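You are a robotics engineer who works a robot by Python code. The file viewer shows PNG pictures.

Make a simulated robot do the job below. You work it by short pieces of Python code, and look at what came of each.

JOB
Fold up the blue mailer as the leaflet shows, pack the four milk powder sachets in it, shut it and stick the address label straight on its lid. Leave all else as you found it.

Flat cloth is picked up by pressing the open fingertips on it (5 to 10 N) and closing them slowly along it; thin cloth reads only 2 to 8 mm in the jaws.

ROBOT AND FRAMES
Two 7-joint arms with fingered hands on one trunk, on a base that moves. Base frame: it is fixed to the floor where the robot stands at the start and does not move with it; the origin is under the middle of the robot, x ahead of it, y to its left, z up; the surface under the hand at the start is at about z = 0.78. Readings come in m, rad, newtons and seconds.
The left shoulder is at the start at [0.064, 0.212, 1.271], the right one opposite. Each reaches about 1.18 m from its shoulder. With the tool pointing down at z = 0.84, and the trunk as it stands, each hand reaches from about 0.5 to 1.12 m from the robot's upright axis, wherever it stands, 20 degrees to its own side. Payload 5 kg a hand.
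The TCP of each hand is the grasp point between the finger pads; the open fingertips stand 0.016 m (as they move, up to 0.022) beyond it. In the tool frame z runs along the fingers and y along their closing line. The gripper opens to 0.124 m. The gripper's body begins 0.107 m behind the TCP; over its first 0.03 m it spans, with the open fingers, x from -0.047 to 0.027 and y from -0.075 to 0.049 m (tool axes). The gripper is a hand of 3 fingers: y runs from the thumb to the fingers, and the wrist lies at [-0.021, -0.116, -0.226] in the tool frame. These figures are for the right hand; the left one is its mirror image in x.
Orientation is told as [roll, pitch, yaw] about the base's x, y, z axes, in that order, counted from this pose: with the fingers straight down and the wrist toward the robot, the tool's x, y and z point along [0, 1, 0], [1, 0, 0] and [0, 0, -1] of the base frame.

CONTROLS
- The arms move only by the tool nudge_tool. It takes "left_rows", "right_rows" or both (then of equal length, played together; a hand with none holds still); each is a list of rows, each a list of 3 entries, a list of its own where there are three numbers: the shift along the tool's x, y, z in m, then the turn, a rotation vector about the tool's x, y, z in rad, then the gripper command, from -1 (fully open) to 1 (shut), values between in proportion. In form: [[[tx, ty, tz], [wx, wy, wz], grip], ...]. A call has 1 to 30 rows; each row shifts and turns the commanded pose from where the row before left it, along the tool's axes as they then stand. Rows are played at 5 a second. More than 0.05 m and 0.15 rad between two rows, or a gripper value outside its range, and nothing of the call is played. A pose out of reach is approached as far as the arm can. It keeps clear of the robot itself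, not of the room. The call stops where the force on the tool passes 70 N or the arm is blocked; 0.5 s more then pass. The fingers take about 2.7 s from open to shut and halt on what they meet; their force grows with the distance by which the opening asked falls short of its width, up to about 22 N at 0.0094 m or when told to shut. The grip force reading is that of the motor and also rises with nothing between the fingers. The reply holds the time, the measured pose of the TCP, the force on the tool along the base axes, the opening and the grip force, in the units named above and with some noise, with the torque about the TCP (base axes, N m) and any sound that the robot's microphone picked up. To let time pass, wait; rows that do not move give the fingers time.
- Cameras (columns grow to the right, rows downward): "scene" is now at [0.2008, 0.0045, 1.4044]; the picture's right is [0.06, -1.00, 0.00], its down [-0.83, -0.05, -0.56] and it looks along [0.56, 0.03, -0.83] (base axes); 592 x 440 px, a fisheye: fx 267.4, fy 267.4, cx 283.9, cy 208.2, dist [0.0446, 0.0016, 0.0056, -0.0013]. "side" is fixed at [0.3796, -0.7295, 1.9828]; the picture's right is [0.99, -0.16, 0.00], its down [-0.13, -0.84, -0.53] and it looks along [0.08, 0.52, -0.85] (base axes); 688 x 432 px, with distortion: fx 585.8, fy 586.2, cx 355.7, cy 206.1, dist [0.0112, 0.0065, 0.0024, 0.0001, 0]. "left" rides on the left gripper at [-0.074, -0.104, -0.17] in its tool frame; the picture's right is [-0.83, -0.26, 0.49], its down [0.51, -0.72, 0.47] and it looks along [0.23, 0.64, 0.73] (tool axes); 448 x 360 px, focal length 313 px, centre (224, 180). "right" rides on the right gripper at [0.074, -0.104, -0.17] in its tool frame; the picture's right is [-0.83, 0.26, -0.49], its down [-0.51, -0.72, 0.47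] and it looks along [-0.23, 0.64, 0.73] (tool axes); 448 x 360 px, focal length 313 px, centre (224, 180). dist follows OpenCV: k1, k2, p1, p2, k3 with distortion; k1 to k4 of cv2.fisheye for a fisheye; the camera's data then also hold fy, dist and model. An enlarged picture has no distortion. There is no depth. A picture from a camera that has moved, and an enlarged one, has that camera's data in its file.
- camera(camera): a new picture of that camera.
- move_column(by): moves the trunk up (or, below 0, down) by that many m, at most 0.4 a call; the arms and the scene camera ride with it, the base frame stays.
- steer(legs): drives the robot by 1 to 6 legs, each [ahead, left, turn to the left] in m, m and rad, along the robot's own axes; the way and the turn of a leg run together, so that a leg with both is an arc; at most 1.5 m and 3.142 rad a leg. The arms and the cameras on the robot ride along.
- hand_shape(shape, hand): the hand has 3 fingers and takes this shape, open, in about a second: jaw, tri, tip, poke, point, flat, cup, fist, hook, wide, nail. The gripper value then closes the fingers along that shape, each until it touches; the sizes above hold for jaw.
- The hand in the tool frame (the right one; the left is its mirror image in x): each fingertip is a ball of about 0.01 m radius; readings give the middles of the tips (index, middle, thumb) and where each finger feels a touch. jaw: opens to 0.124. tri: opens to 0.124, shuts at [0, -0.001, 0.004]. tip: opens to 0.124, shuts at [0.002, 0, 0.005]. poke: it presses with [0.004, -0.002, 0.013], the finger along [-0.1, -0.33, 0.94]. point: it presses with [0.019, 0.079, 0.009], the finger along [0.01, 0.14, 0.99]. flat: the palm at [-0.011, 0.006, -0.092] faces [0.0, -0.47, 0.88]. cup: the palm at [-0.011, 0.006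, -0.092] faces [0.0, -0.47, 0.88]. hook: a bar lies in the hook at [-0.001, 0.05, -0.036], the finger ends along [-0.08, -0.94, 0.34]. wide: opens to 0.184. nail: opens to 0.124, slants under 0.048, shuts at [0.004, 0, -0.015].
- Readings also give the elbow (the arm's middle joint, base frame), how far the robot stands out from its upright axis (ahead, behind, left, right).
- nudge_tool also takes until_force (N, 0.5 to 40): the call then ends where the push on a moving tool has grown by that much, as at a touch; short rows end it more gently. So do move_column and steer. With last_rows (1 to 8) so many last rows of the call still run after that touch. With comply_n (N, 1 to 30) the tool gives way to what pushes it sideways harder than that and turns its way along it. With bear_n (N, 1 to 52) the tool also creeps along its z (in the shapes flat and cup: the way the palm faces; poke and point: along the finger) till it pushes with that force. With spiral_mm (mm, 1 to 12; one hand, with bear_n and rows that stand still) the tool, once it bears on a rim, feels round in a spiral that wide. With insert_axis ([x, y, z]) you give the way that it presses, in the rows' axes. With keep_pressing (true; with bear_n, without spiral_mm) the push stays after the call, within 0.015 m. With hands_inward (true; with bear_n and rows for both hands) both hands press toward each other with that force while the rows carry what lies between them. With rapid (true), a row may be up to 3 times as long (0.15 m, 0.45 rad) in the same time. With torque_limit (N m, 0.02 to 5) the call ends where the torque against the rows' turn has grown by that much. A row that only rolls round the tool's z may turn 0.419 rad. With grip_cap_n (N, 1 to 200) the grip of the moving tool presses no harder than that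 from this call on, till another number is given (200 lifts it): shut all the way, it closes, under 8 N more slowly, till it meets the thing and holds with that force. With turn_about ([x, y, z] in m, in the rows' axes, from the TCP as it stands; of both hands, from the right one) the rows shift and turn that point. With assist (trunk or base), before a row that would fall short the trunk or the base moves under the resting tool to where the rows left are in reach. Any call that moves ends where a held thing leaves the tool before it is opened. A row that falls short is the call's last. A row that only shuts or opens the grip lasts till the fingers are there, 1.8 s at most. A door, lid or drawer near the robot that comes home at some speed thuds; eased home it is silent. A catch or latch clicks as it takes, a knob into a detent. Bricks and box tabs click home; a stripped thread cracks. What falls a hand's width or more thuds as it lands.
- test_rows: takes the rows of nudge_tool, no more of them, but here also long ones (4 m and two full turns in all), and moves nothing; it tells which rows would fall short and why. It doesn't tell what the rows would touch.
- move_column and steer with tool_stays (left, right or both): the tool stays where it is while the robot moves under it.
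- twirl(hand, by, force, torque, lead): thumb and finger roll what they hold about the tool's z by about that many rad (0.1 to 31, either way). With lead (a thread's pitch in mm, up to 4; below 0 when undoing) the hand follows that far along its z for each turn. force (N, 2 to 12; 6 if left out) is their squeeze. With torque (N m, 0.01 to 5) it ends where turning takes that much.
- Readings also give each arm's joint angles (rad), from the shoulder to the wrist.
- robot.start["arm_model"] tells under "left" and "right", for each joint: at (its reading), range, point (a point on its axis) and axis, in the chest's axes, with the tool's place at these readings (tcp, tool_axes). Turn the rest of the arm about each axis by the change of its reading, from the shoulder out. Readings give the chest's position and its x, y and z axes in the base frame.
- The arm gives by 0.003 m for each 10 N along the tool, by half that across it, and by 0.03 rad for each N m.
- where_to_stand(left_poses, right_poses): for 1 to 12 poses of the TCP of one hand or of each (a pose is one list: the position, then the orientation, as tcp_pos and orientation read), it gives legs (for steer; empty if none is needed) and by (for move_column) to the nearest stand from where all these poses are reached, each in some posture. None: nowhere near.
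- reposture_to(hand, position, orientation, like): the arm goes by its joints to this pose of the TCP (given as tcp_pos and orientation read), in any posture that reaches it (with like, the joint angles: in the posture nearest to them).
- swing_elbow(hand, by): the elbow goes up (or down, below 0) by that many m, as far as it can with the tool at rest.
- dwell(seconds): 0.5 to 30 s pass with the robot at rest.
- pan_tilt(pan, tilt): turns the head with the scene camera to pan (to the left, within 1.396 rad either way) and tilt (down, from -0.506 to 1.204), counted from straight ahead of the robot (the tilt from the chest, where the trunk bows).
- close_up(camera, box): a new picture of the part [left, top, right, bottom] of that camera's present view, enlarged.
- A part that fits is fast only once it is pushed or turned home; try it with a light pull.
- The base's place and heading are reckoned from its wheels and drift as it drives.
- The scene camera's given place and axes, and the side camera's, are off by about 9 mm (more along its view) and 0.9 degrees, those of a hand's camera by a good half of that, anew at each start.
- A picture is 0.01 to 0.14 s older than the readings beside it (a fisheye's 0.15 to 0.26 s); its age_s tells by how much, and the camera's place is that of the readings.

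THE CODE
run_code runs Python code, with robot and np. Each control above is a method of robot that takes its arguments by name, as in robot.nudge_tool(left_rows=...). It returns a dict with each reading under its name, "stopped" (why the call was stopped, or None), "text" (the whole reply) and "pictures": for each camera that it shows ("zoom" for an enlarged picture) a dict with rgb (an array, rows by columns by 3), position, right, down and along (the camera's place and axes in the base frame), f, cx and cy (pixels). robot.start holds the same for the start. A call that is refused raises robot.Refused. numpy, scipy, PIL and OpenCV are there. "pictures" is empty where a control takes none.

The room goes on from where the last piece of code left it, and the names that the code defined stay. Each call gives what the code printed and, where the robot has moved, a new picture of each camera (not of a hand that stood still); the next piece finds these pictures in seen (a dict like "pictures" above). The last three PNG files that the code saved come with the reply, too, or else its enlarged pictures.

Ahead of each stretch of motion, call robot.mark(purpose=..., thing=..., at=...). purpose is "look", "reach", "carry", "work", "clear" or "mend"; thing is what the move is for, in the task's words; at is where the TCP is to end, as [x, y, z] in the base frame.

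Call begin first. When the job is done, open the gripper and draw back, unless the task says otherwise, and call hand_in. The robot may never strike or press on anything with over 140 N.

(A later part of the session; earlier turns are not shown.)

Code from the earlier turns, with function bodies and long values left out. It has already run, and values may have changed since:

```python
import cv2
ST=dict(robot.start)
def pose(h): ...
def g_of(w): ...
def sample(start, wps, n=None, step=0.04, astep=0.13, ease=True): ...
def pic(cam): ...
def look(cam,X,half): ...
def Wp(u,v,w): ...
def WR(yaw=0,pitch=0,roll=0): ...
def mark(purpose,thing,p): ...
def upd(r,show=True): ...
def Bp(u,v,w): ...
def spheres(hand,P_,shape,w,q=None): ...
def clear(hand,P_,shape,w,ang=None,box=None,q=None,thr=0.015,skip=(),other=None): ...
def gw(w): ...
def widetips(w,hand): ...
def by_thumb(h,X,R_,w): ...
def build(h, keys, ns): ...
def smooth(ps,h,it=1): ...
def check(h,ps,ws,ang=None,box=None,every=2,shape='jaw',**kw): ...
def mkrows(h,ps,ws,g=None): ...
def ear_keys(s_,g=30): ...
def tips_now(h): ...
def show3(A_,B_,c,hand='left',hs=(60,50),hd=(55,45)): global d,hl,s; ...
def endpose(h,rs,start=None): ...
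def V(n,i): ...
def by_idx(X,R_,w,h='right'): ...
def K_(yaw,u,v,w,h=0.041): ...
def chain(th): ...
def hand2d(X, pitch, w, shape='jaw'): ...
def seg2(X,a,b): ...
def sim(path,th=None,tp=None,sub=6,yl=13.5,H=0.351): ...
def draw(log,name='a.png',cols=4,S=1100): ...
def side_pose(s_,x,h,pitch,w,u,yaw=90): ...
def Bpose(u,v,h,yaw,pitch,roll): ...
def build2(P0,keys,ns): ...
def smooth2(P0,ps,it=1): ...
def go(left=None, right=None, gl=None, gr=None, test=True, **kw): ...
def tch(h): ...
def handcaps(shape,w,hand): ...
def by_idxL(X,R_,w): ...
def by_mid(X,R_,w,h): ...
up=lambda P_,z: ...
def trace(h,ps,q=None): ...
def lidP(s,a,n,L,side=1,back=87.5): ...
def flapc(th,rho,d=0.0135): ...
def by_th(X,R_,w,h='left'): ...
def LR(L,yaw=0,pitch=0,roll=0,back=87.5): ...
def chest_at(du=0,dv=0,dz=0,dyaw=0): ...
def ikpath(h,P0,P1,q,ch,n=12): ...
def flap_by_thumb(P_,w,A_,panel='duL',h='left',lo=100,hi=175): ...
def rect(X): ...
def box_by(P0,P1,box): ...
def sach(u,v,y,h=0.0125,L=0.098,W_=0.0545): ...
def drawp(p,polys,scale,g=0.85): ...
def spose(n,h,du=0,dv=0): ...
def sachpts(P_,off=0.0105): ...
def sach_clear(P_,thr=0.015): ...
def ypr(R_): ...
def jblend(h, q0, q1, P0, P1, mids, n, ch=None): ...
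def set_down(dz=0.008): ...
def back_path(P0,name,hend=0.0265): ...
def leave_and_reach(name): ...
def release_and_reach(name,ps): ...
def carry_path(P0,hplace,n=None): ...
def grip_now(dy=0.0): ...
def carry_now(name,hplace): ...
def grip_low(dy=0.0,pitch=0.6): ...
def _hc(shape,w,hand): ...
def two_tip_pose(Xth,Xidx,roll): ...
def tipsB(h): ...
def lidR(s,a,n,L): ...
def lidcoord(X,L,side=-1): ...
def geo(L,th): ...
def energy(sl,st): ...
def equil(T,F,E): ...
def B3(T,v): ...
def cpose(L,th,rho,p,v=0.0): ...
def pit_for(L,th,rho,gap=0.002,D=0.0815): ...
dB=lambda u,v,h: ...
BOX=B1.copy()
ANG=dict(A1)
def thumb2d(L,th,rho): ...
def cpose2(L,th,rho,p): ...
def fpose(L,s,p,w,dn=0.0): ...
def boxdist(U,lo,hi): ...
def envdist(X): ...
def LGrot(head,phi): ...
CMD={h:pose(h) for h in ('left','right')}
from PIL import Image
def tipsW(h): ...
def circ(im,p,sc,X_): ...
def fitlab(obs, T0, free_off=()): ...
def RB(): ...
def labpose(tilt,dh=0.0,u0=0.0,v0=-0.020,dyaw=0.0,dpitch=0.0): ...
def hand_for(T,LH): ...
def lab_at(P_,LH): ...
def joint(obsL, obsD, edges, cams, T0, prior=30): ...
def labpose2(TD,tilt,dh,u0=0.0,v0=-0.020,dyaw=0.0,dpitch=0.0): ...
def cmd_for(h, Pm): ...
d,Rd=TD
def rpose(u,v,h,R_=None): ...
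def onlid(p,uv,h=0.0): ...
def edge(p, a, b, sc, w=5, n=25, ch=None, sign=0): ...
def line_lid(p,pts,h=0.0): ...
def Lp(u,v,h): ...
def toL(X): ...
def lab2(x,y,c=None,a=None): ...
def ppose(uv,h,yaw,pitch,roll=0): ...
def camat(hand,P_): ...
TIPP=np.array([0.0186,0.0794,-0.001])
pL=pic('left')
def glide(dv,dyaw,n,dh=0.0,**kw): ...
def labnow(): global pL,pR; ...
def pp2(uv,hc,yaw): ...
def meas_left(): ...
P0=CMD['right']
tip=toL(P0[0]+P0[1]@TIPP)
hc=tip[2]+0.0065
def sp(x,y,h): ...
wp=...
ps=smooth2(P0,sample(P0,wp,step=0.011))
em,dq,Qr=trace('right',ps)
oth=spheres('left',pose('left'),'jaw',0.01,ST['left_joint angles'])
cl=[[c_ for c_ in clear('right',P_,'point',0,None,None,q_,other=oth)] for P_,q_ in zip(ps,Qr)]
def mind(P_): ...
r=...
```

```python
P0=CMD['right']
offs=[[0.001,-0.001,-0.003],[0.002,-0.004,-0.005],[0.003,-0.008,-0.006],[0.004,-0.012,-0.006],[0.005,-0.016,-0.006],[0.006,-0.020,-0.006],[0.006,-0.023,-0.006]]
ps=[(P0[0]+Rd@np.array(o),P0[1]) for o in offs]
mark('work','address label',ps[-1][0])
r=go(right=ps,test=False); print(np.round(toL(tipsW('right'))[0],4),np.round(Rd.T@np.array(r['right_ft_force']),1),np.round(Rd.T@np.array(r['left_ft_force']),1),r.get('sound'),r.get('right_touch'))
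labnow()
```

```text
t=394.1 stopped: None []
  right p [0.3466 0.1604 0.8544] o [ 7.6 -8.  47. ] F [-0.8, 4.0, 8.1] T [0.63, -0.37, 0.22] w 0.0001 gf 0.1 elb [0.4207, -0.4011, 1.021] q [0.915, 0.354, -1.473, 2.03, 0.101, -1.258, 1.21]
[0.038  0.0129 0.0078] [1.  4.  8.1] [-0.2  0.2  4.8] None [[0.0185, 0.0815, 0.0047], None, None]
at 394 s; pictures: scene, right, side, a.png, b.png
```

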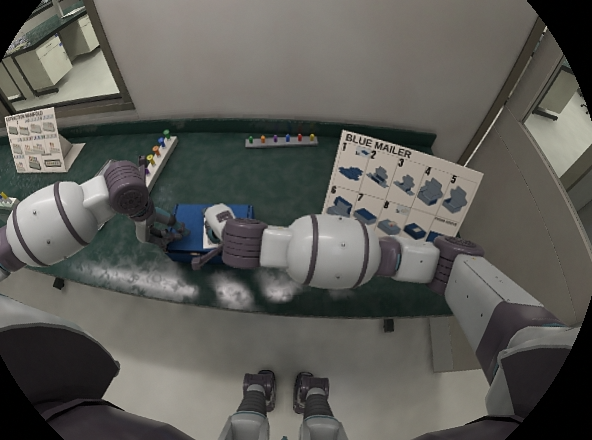

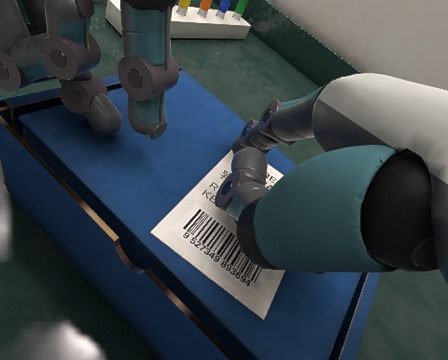

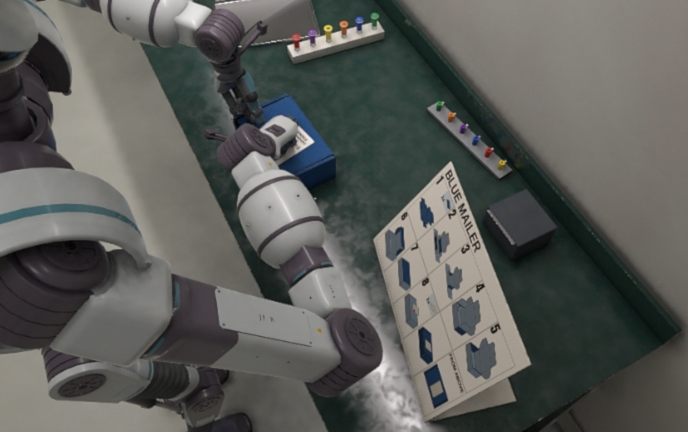

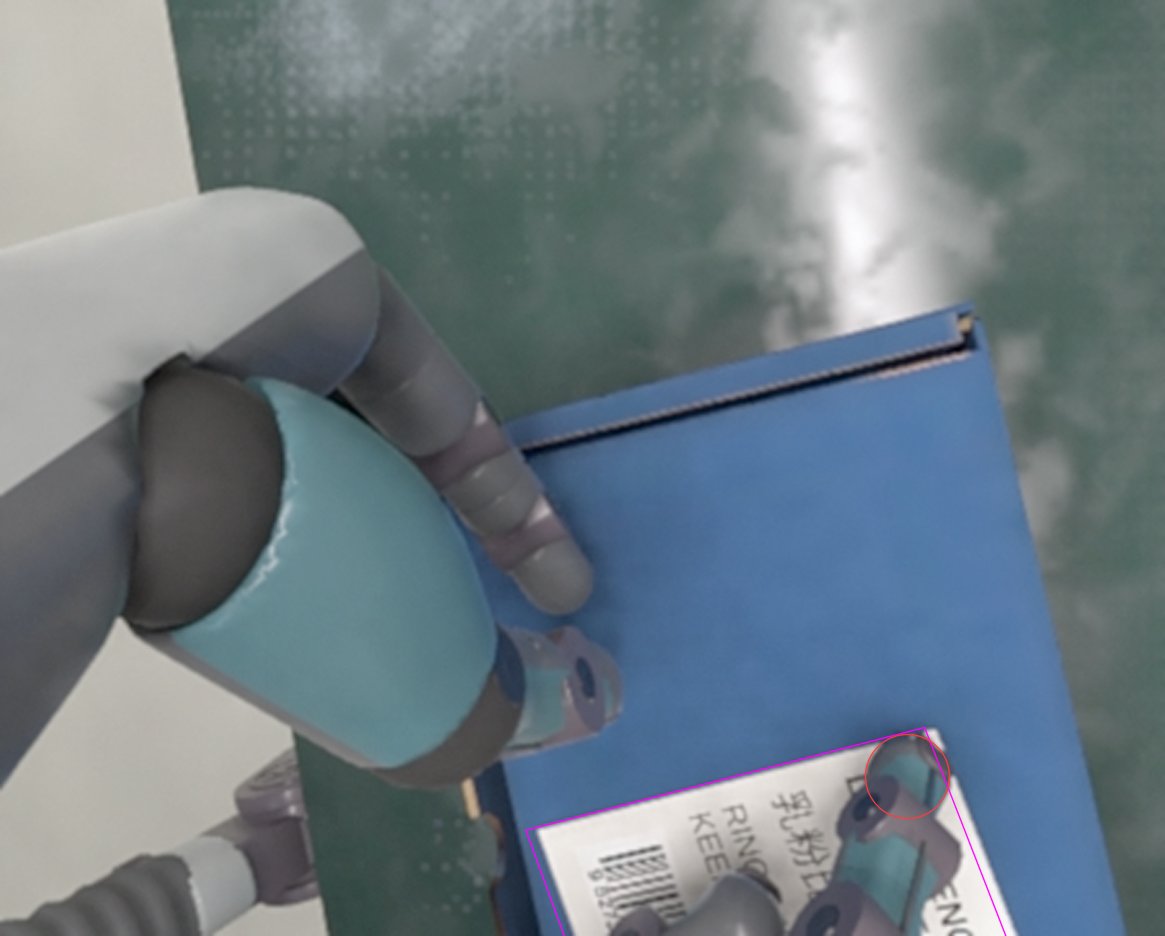

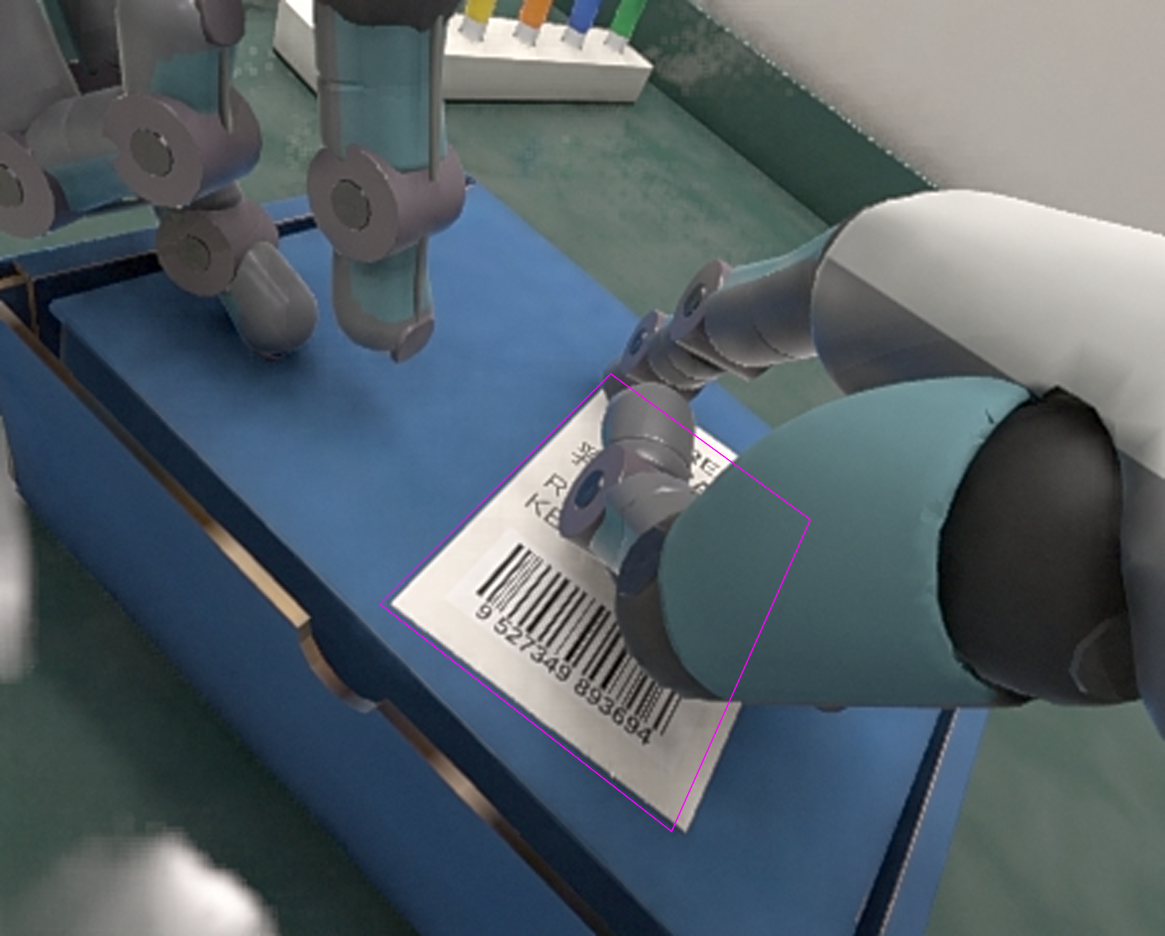

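```python
P0=CMD['right']; tip=toL(P0[0]+P0[1]@TIPP); print(tip)
ps=build2(P0,[(P0[0]+Rd@np.array([0.002,-0.012,0.003]),P0[1]),(P0[0]+Rd@np.array([0.004,-0.056,0.003]),P0[1])],[2,4])
mark('work','address label',ps[-1][0]); r=go(right=ps,test=False); print(np.round(toL(tipsW('right'))[0],4),np.round(Rd.T@np.array(r['right_ft_force']),1))
P0=CMD['right']; L0=CMD['left']
wr=[(P0[0]+Rd@np.array([-0.002,0,0.015]),P0[1]),(P0[0]+Rd@np.array([-0.01,-0.02,0.06]),P0[1]),(Wp(-0.07,-0.17,0.22),WR(15,5,8))]
wl=[(L0[0]+Rd@np.array([0,0.001,0.012]),L0[1]),(L0[0]+Rd@np.array([0,0.02,0.06]),L0[1]),(Wp(-0.01,0.25,0.23),L0[1])]
psR=sample(P0,wr,n=11,step=0.03); psL=sample(L0,wl,n=len(psR),step=0.03)
er=trace('right',psR); el=trace('left',psL); print(len(psR),len(psL),er[:2],el[:2],np.round(er[2][-1],2),np.round(el[2][-1],2))
ws=np.interp(np.arange(len(psL)),[2,len(psL)-1],[0.011,0.124])
cl=[clear('left',a,'jaw',w_,ANG,BOX,q_,thr=0.01)+clear('right',b,'point',0,ANG,BOX,q2,thr=0.01) for a,b,w_,q_,q2 in zip(psL,psR,ws,el[2],er[2])]; print(cl)
if not any(cl[3:]) and len(psR)==len(psL):
    mark('clear','blue mailer',psR[-1][0])
    r=go(left=psL,right=psR,gl=[g_of(w_) for w_ in ws],gr=-1.0)
    if r is not None and not r['stopped']: upd(robot.hand_shape(shape='jaw',hand='right'))
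zc=look('scene',Bp(0,-0.005,0.07),(55,41)); Image.fromarray(drawp(zc,[],2.0,0.7)).save('a.png')
zs=look('side',Bp(0,0,0.05),(70,52)); Image.fromarray(drawp(zs,[],1.7,0.7)).save('b.png')
```

```text
[0.0362 0.0073 0.0002]
t=395.7 stopped: None []
  right p [0.3735 0.1089 0.8577] o [ 7.6 -7.9 46.9] F [-1.5, 3.0, 9.0] T [0.54, -0.34, 0.24] w 0.1192 gf 0.1 elb [0.4254, -0.4609, 1.0376] q [0.911, 0.478, -1.452, 2.107, 0.126, -1.213, 1.192]
[ 0.038  -0.047   0.0064] [0.  3.3 9. ]
11 11 (np.float64(0.03214290954624466), np.float64(0.2820213545941872)) (np.float64(0.00018442451443079357), np.float64(0.050547299207495344)) [ 0.47  0.37 -0.87  2.49  0.08 -1.77  0.82] [ 0.55  1.66 -0.67  2.19  1.46 -1.29  2.53]
[['lid/idx0 5', 'lid/idx0 -1'], [], [], [], [], [], [], [], [], [], []]
NOT RUN right hand would fall short: row 10, 11 (row 10: joint 4 at its end (1 is at the shoulder); short by 0.019 m and 0.035 rad; the last pose is in reach with the trunk moved by -0.5 m; with assist the robot looks for a place from which the rows are in reach)
left fingertips at the last pose, as now bent (base frame): [[0.237, 0.392, 0.996], [0.212, 0.399, 1.059], [0.251, 0.373, 1.016]]
right fingertips at the last pose, as now bent (base frame): [[0.383, 0.028, 1.008], [0.333, -0.058, 1.066], [0.35, 0.004, 1.038]]
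at 396 s; pictures: scene, right, side, a.png, b.png
```

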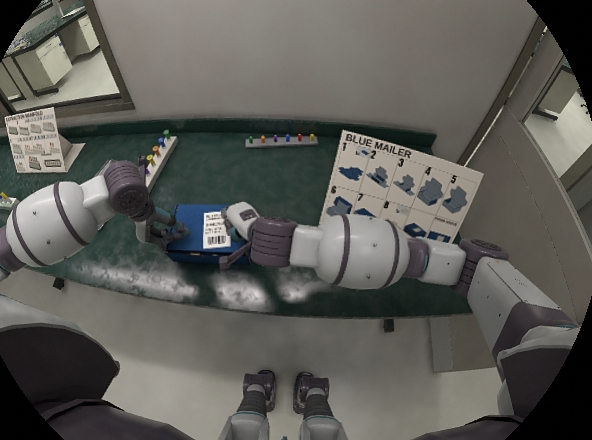

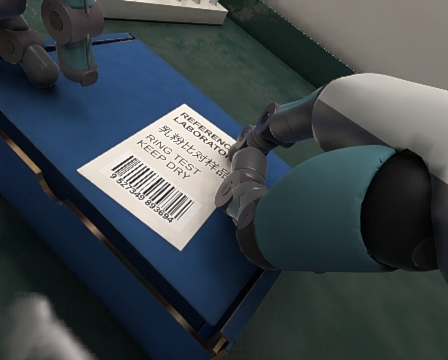

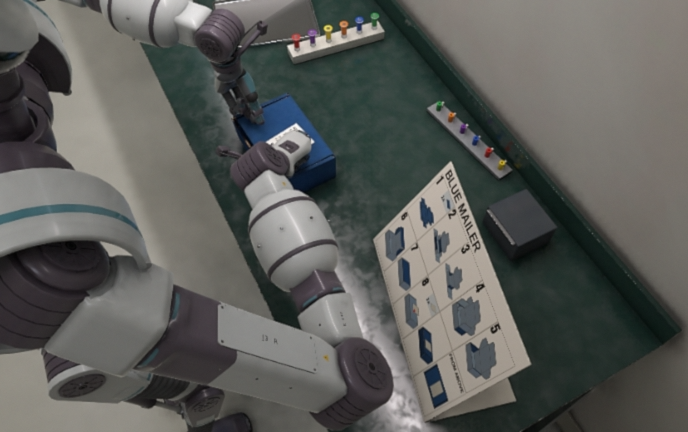

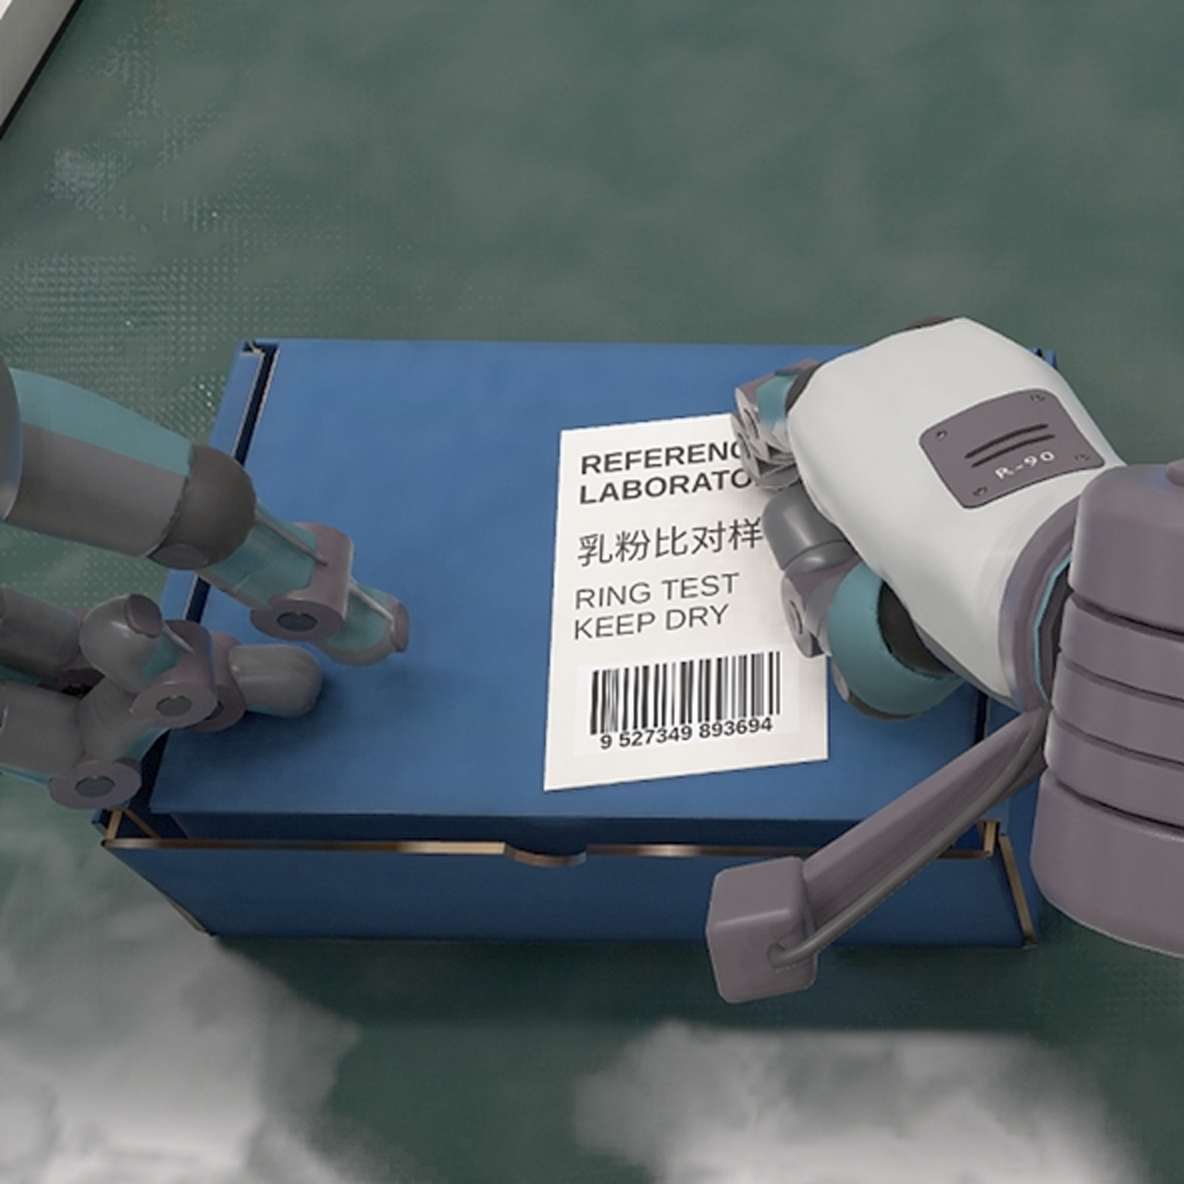

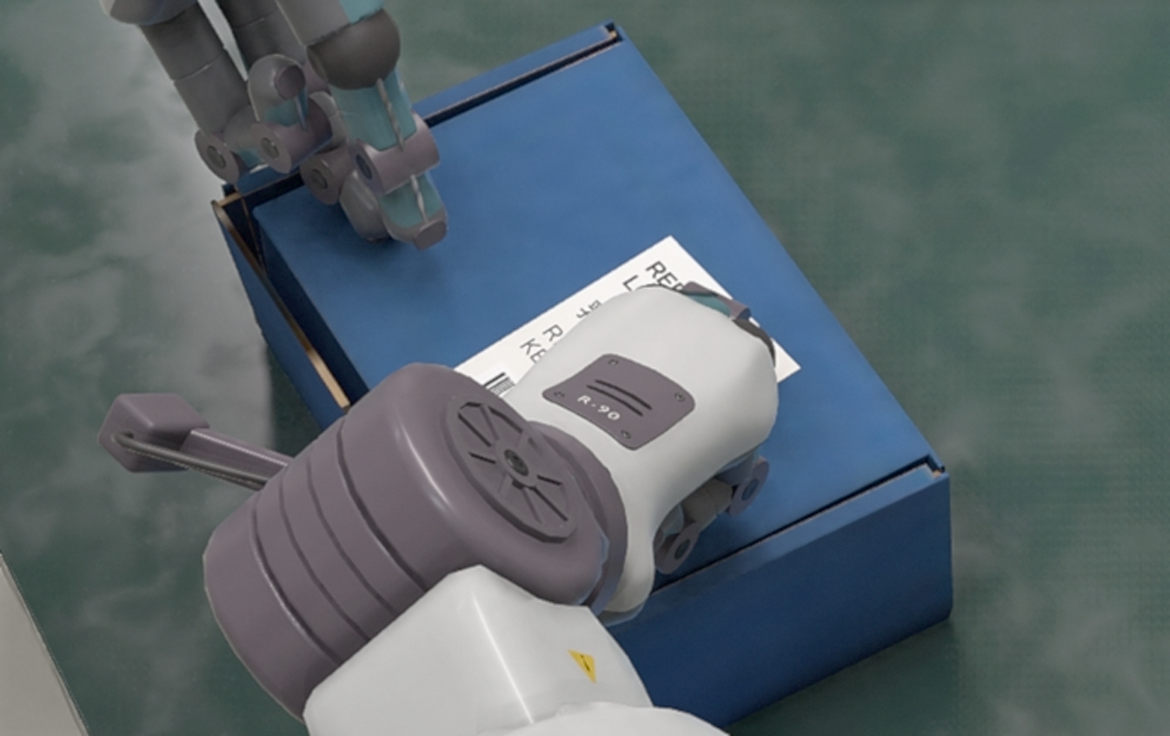

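```python
P0=CMD['right']; L0=CMD['left']
wr=[(P0[0]+Rd@np.array([-0.002,0,0.015]),P0[1]),(P0[0]+Rd@np.array([-0.003,-0.02,0.06]),P0[1]),(Wp(0.01,-0.165,0.20),WR(18,0,8))]
psR=sample(P0,wr,n=11,step=0.03); psL=sample(L0,wl,n=len(psR),step=0.03)
er=trace('right',psR); print(len(psR),len(psL),er[:2],np.round(er[2][-1],2),clear('right',psR[-1],'jaw',0.124,ANG,BOX,er[2][-1],thr=0.03))
mark('clear','blue mailer',psR[-1][0])
r=go(left=psL,right=psR,gl=[g_of(w_) for w_ in ws],gr=-1.0)
if r is not None and not r['stopped']: upd(robot.hand_shape(shape='jaw',hand='right'))
zc=look('scene',Bp(0,-0.005,0.07),(55,41)); Image.fromarray(drawp(zc,[],2.0,0.7)).save('a.png')
zs=look('side',Bp(0,0,0.05),(70,52)); Image.fromarray(drawp(zs,[],1.7,0.7)).save('b.png')
```

```text
11 11 (np.float64(0.00018063756344866897), np.float64(0.040956438176864174)) [ 1.03  0.66 -1.28  2.37  0.47 -1.49  1.24] []
t=399.1 stopped: None []
  left p [0.2411 0.3834 1.0087] o [  0.7  36.2 131.7] F [-0.3, -0.3, -1.0] T [-0.02, -0.01, -0.01] w 0.1089 gf 0.1 elb [-0.2144, 0.4657, 1.3964] q [0.534, 1.672, -0.665, 2.197, 1.461, -1.276, 2.529]
  right p [0.4061 0.0009 0.9796] o [ 7.8  0.5 38.2] F [0.8, -0.3, 0.2] T [0.01, 0.02, 0.0] w 0.0001 gf 0.0 elb [0.4642, -0.5249, 1.1042] q [1.031, 0.656, -1.279, 2.37, 0.475, -1.494, 1.244]
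t=400.1 stopped: None []
at 402 s; pictures: scene, right, left, side, a.png, b.png
```

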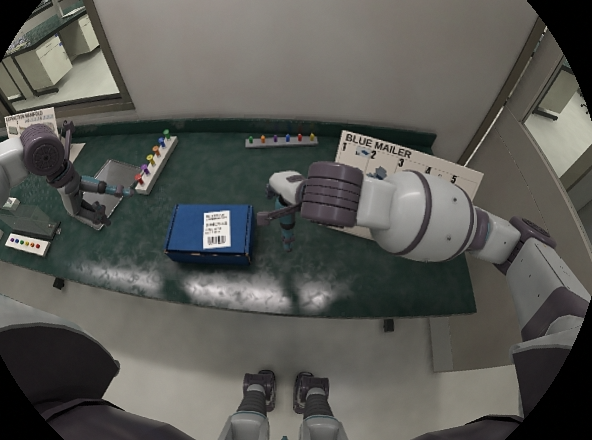

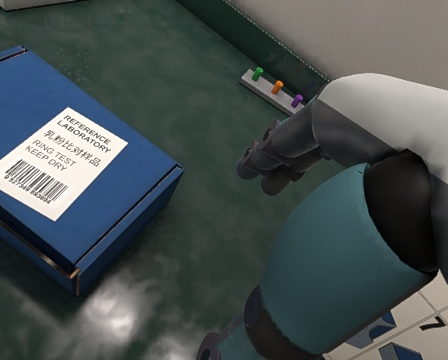

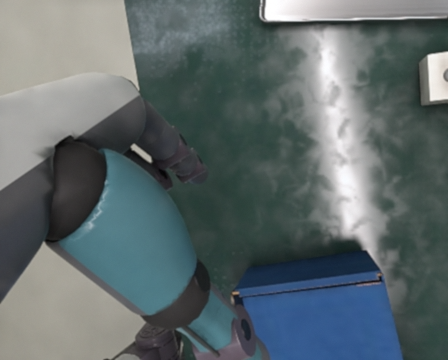

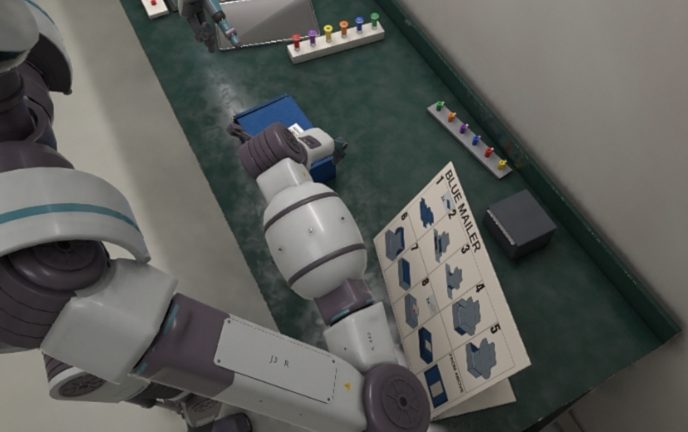

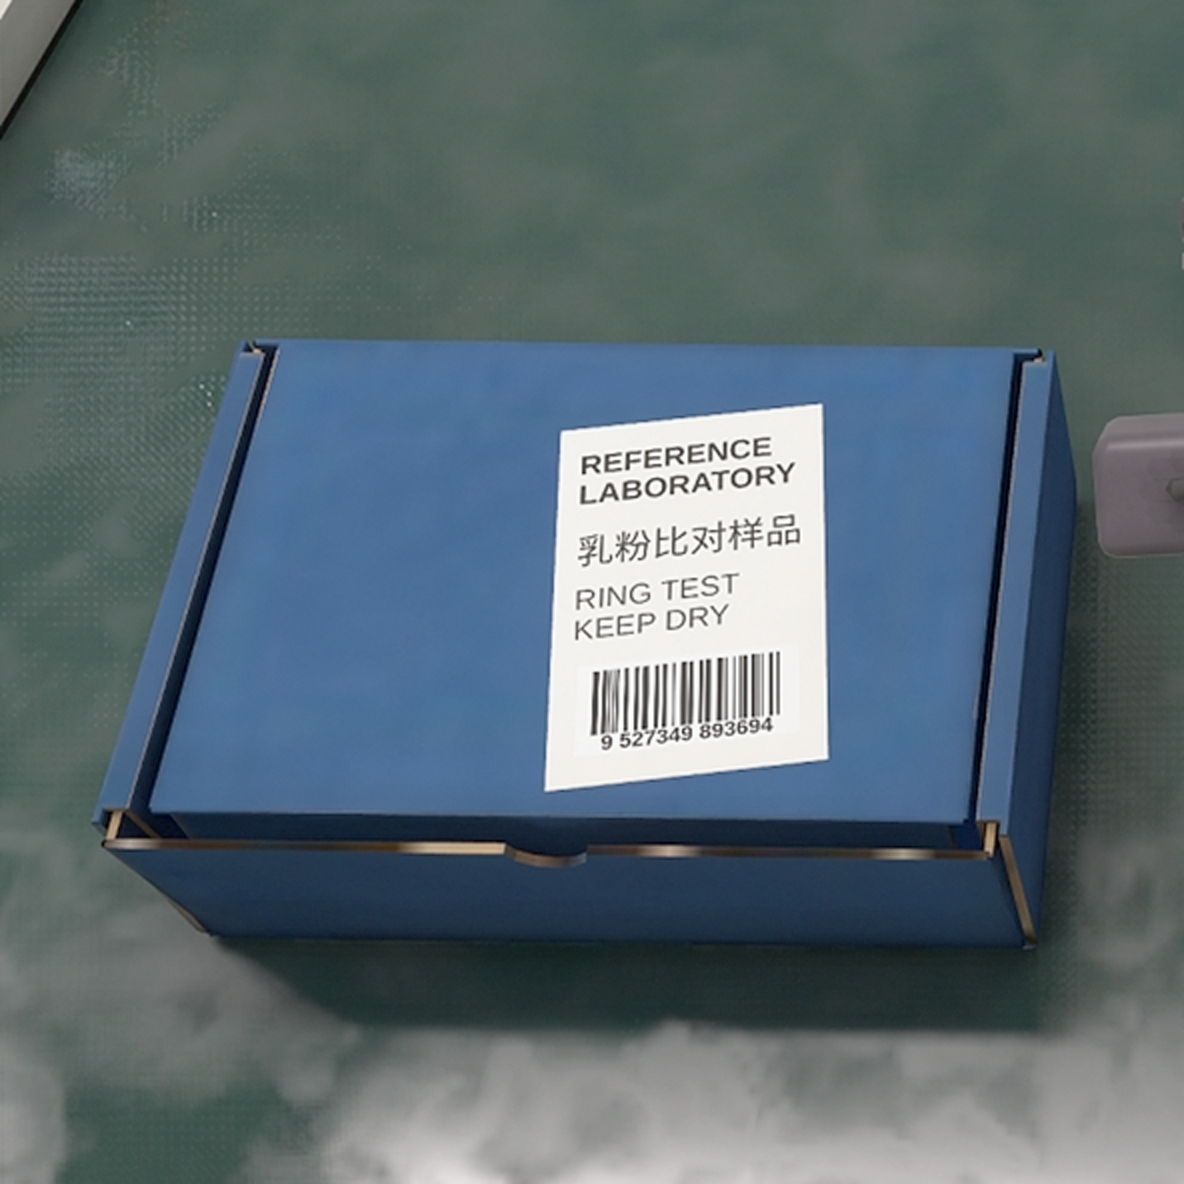

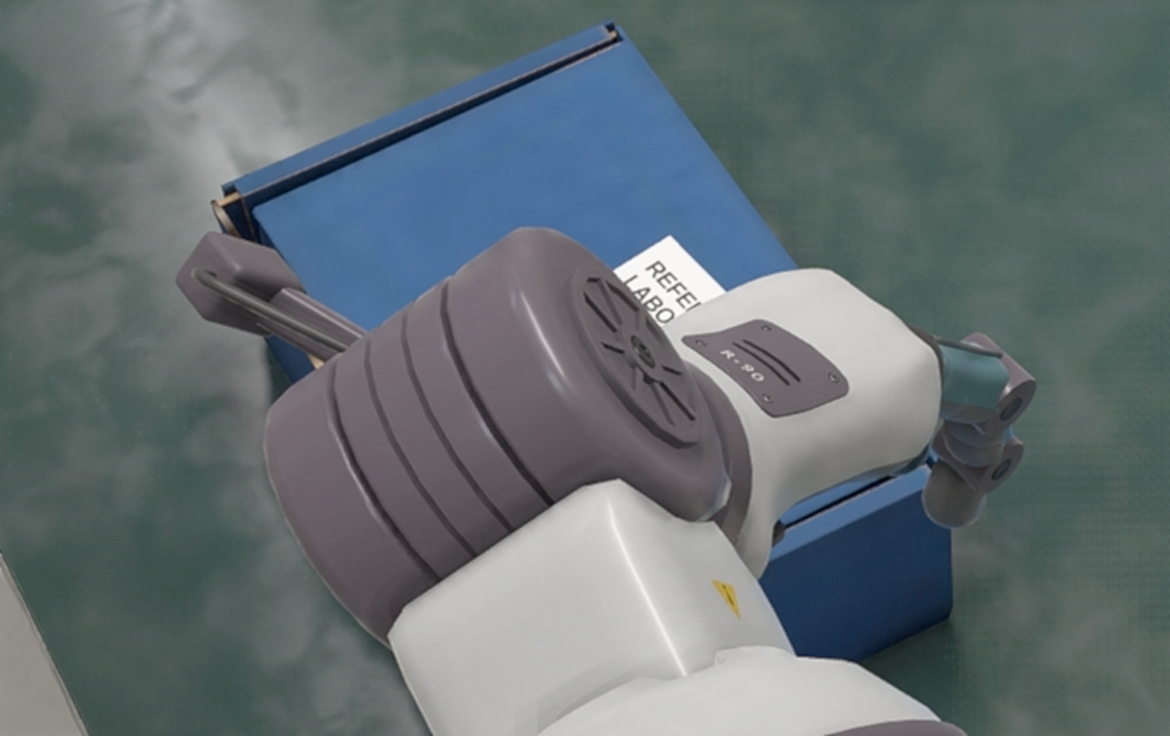

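```python
upd(robot.dwell(seconds=3))
zc2=look('scene',Bp(0,-0.005,0.07),(55,41)); print('change',np.abs(zc2['rgb'].astype(float)-zc['rgb']).mean())
for n,a,b in [('label left',(560,445),(545,780)),('label right',(822,415),(828,750)),('label near',(560,790),(815,761)),('label far',(575,430),(810,405)),('lid back',(290,340),(1000,348))]:
    print(n,line_lid(zc,edge(zc,a,b,2.0,w=3,ch=2 if n.startswith('lid') else None)))
print('lid L',np.round(onlid(zc,np.array((278,350))/2),4),np.round(onlid(zc,np.array((150,808))/2),4),'lid R',np.round(onlid(zc,np.array((1013,355))/2),4),np.round(onlid(zc,np.array((967,819))/2),4))
print('label',[np.round(onlid(zc,np.array(q)/2)[:2],4) for q in [(561,431),(822,404),(828,759),(544,792)]])
s0=robot.start['pictures']['side']['rgb']; s1=pic('side')['rgb']
Image.fromarray(cv2.resize(np.vstack([s0,s1]),None,fx=1.4,fy=1.4,interpolation=cv2.INTER_CUBIC)).save('a.png')
print(ST['left_width'],ST['right_width'],[k for k in ST if 'touch' in k])
```

```text
t=406.7 stopped: None []
change 0.9023237764791819
label left (array([-0.0101,  0.0126]), np.float64(8.0), 0.07)
label right (array([ 0.0006, -0.0627]), np.float64(7.97), 0.06)
label near (array([-0.0594, -0.0329]), np.float64(97.99), 0.07)
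label far (array([ 0.0539, -0.017 ]), np.float64(98.03), 0.07)
lid back (array([0.0795, 0.0013]), np.float64(90.09), 0.12)
lid L [0.0755 0.1106 0.    ] [-0.0712  0.1103  0.    ] lid R [ 0.0771 -0.1093 -0.    ] [-0.0709 -0.1098  0.    ]
label [array([0.0486, 0.0209]), array([ 0.0591, -0.0545]), array([-0.0541, -0.0703]), array([-0.0649,  0.0051])]
0.1179 0.1174 []
at 408 s; pictures: scene, side, a.png
```

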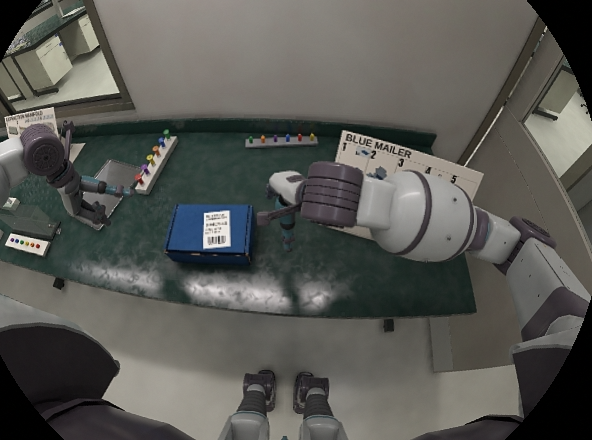

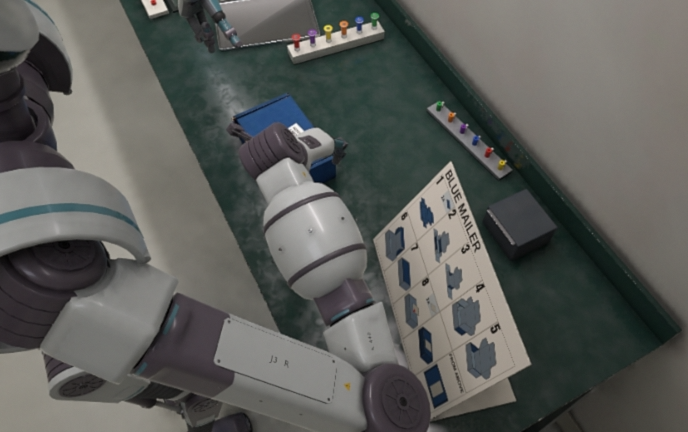

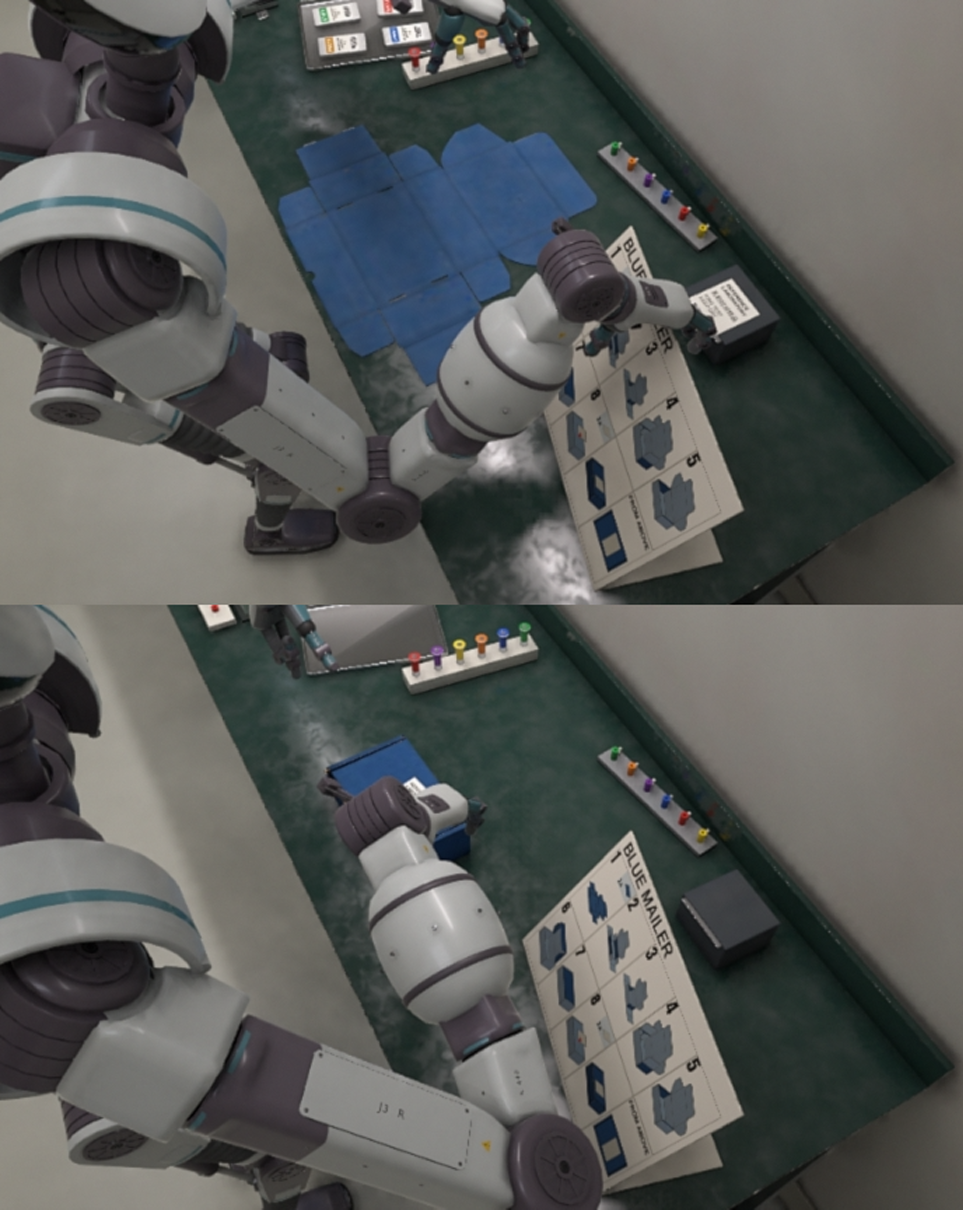

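Request:
hand_in()

```text
Handed in.
```

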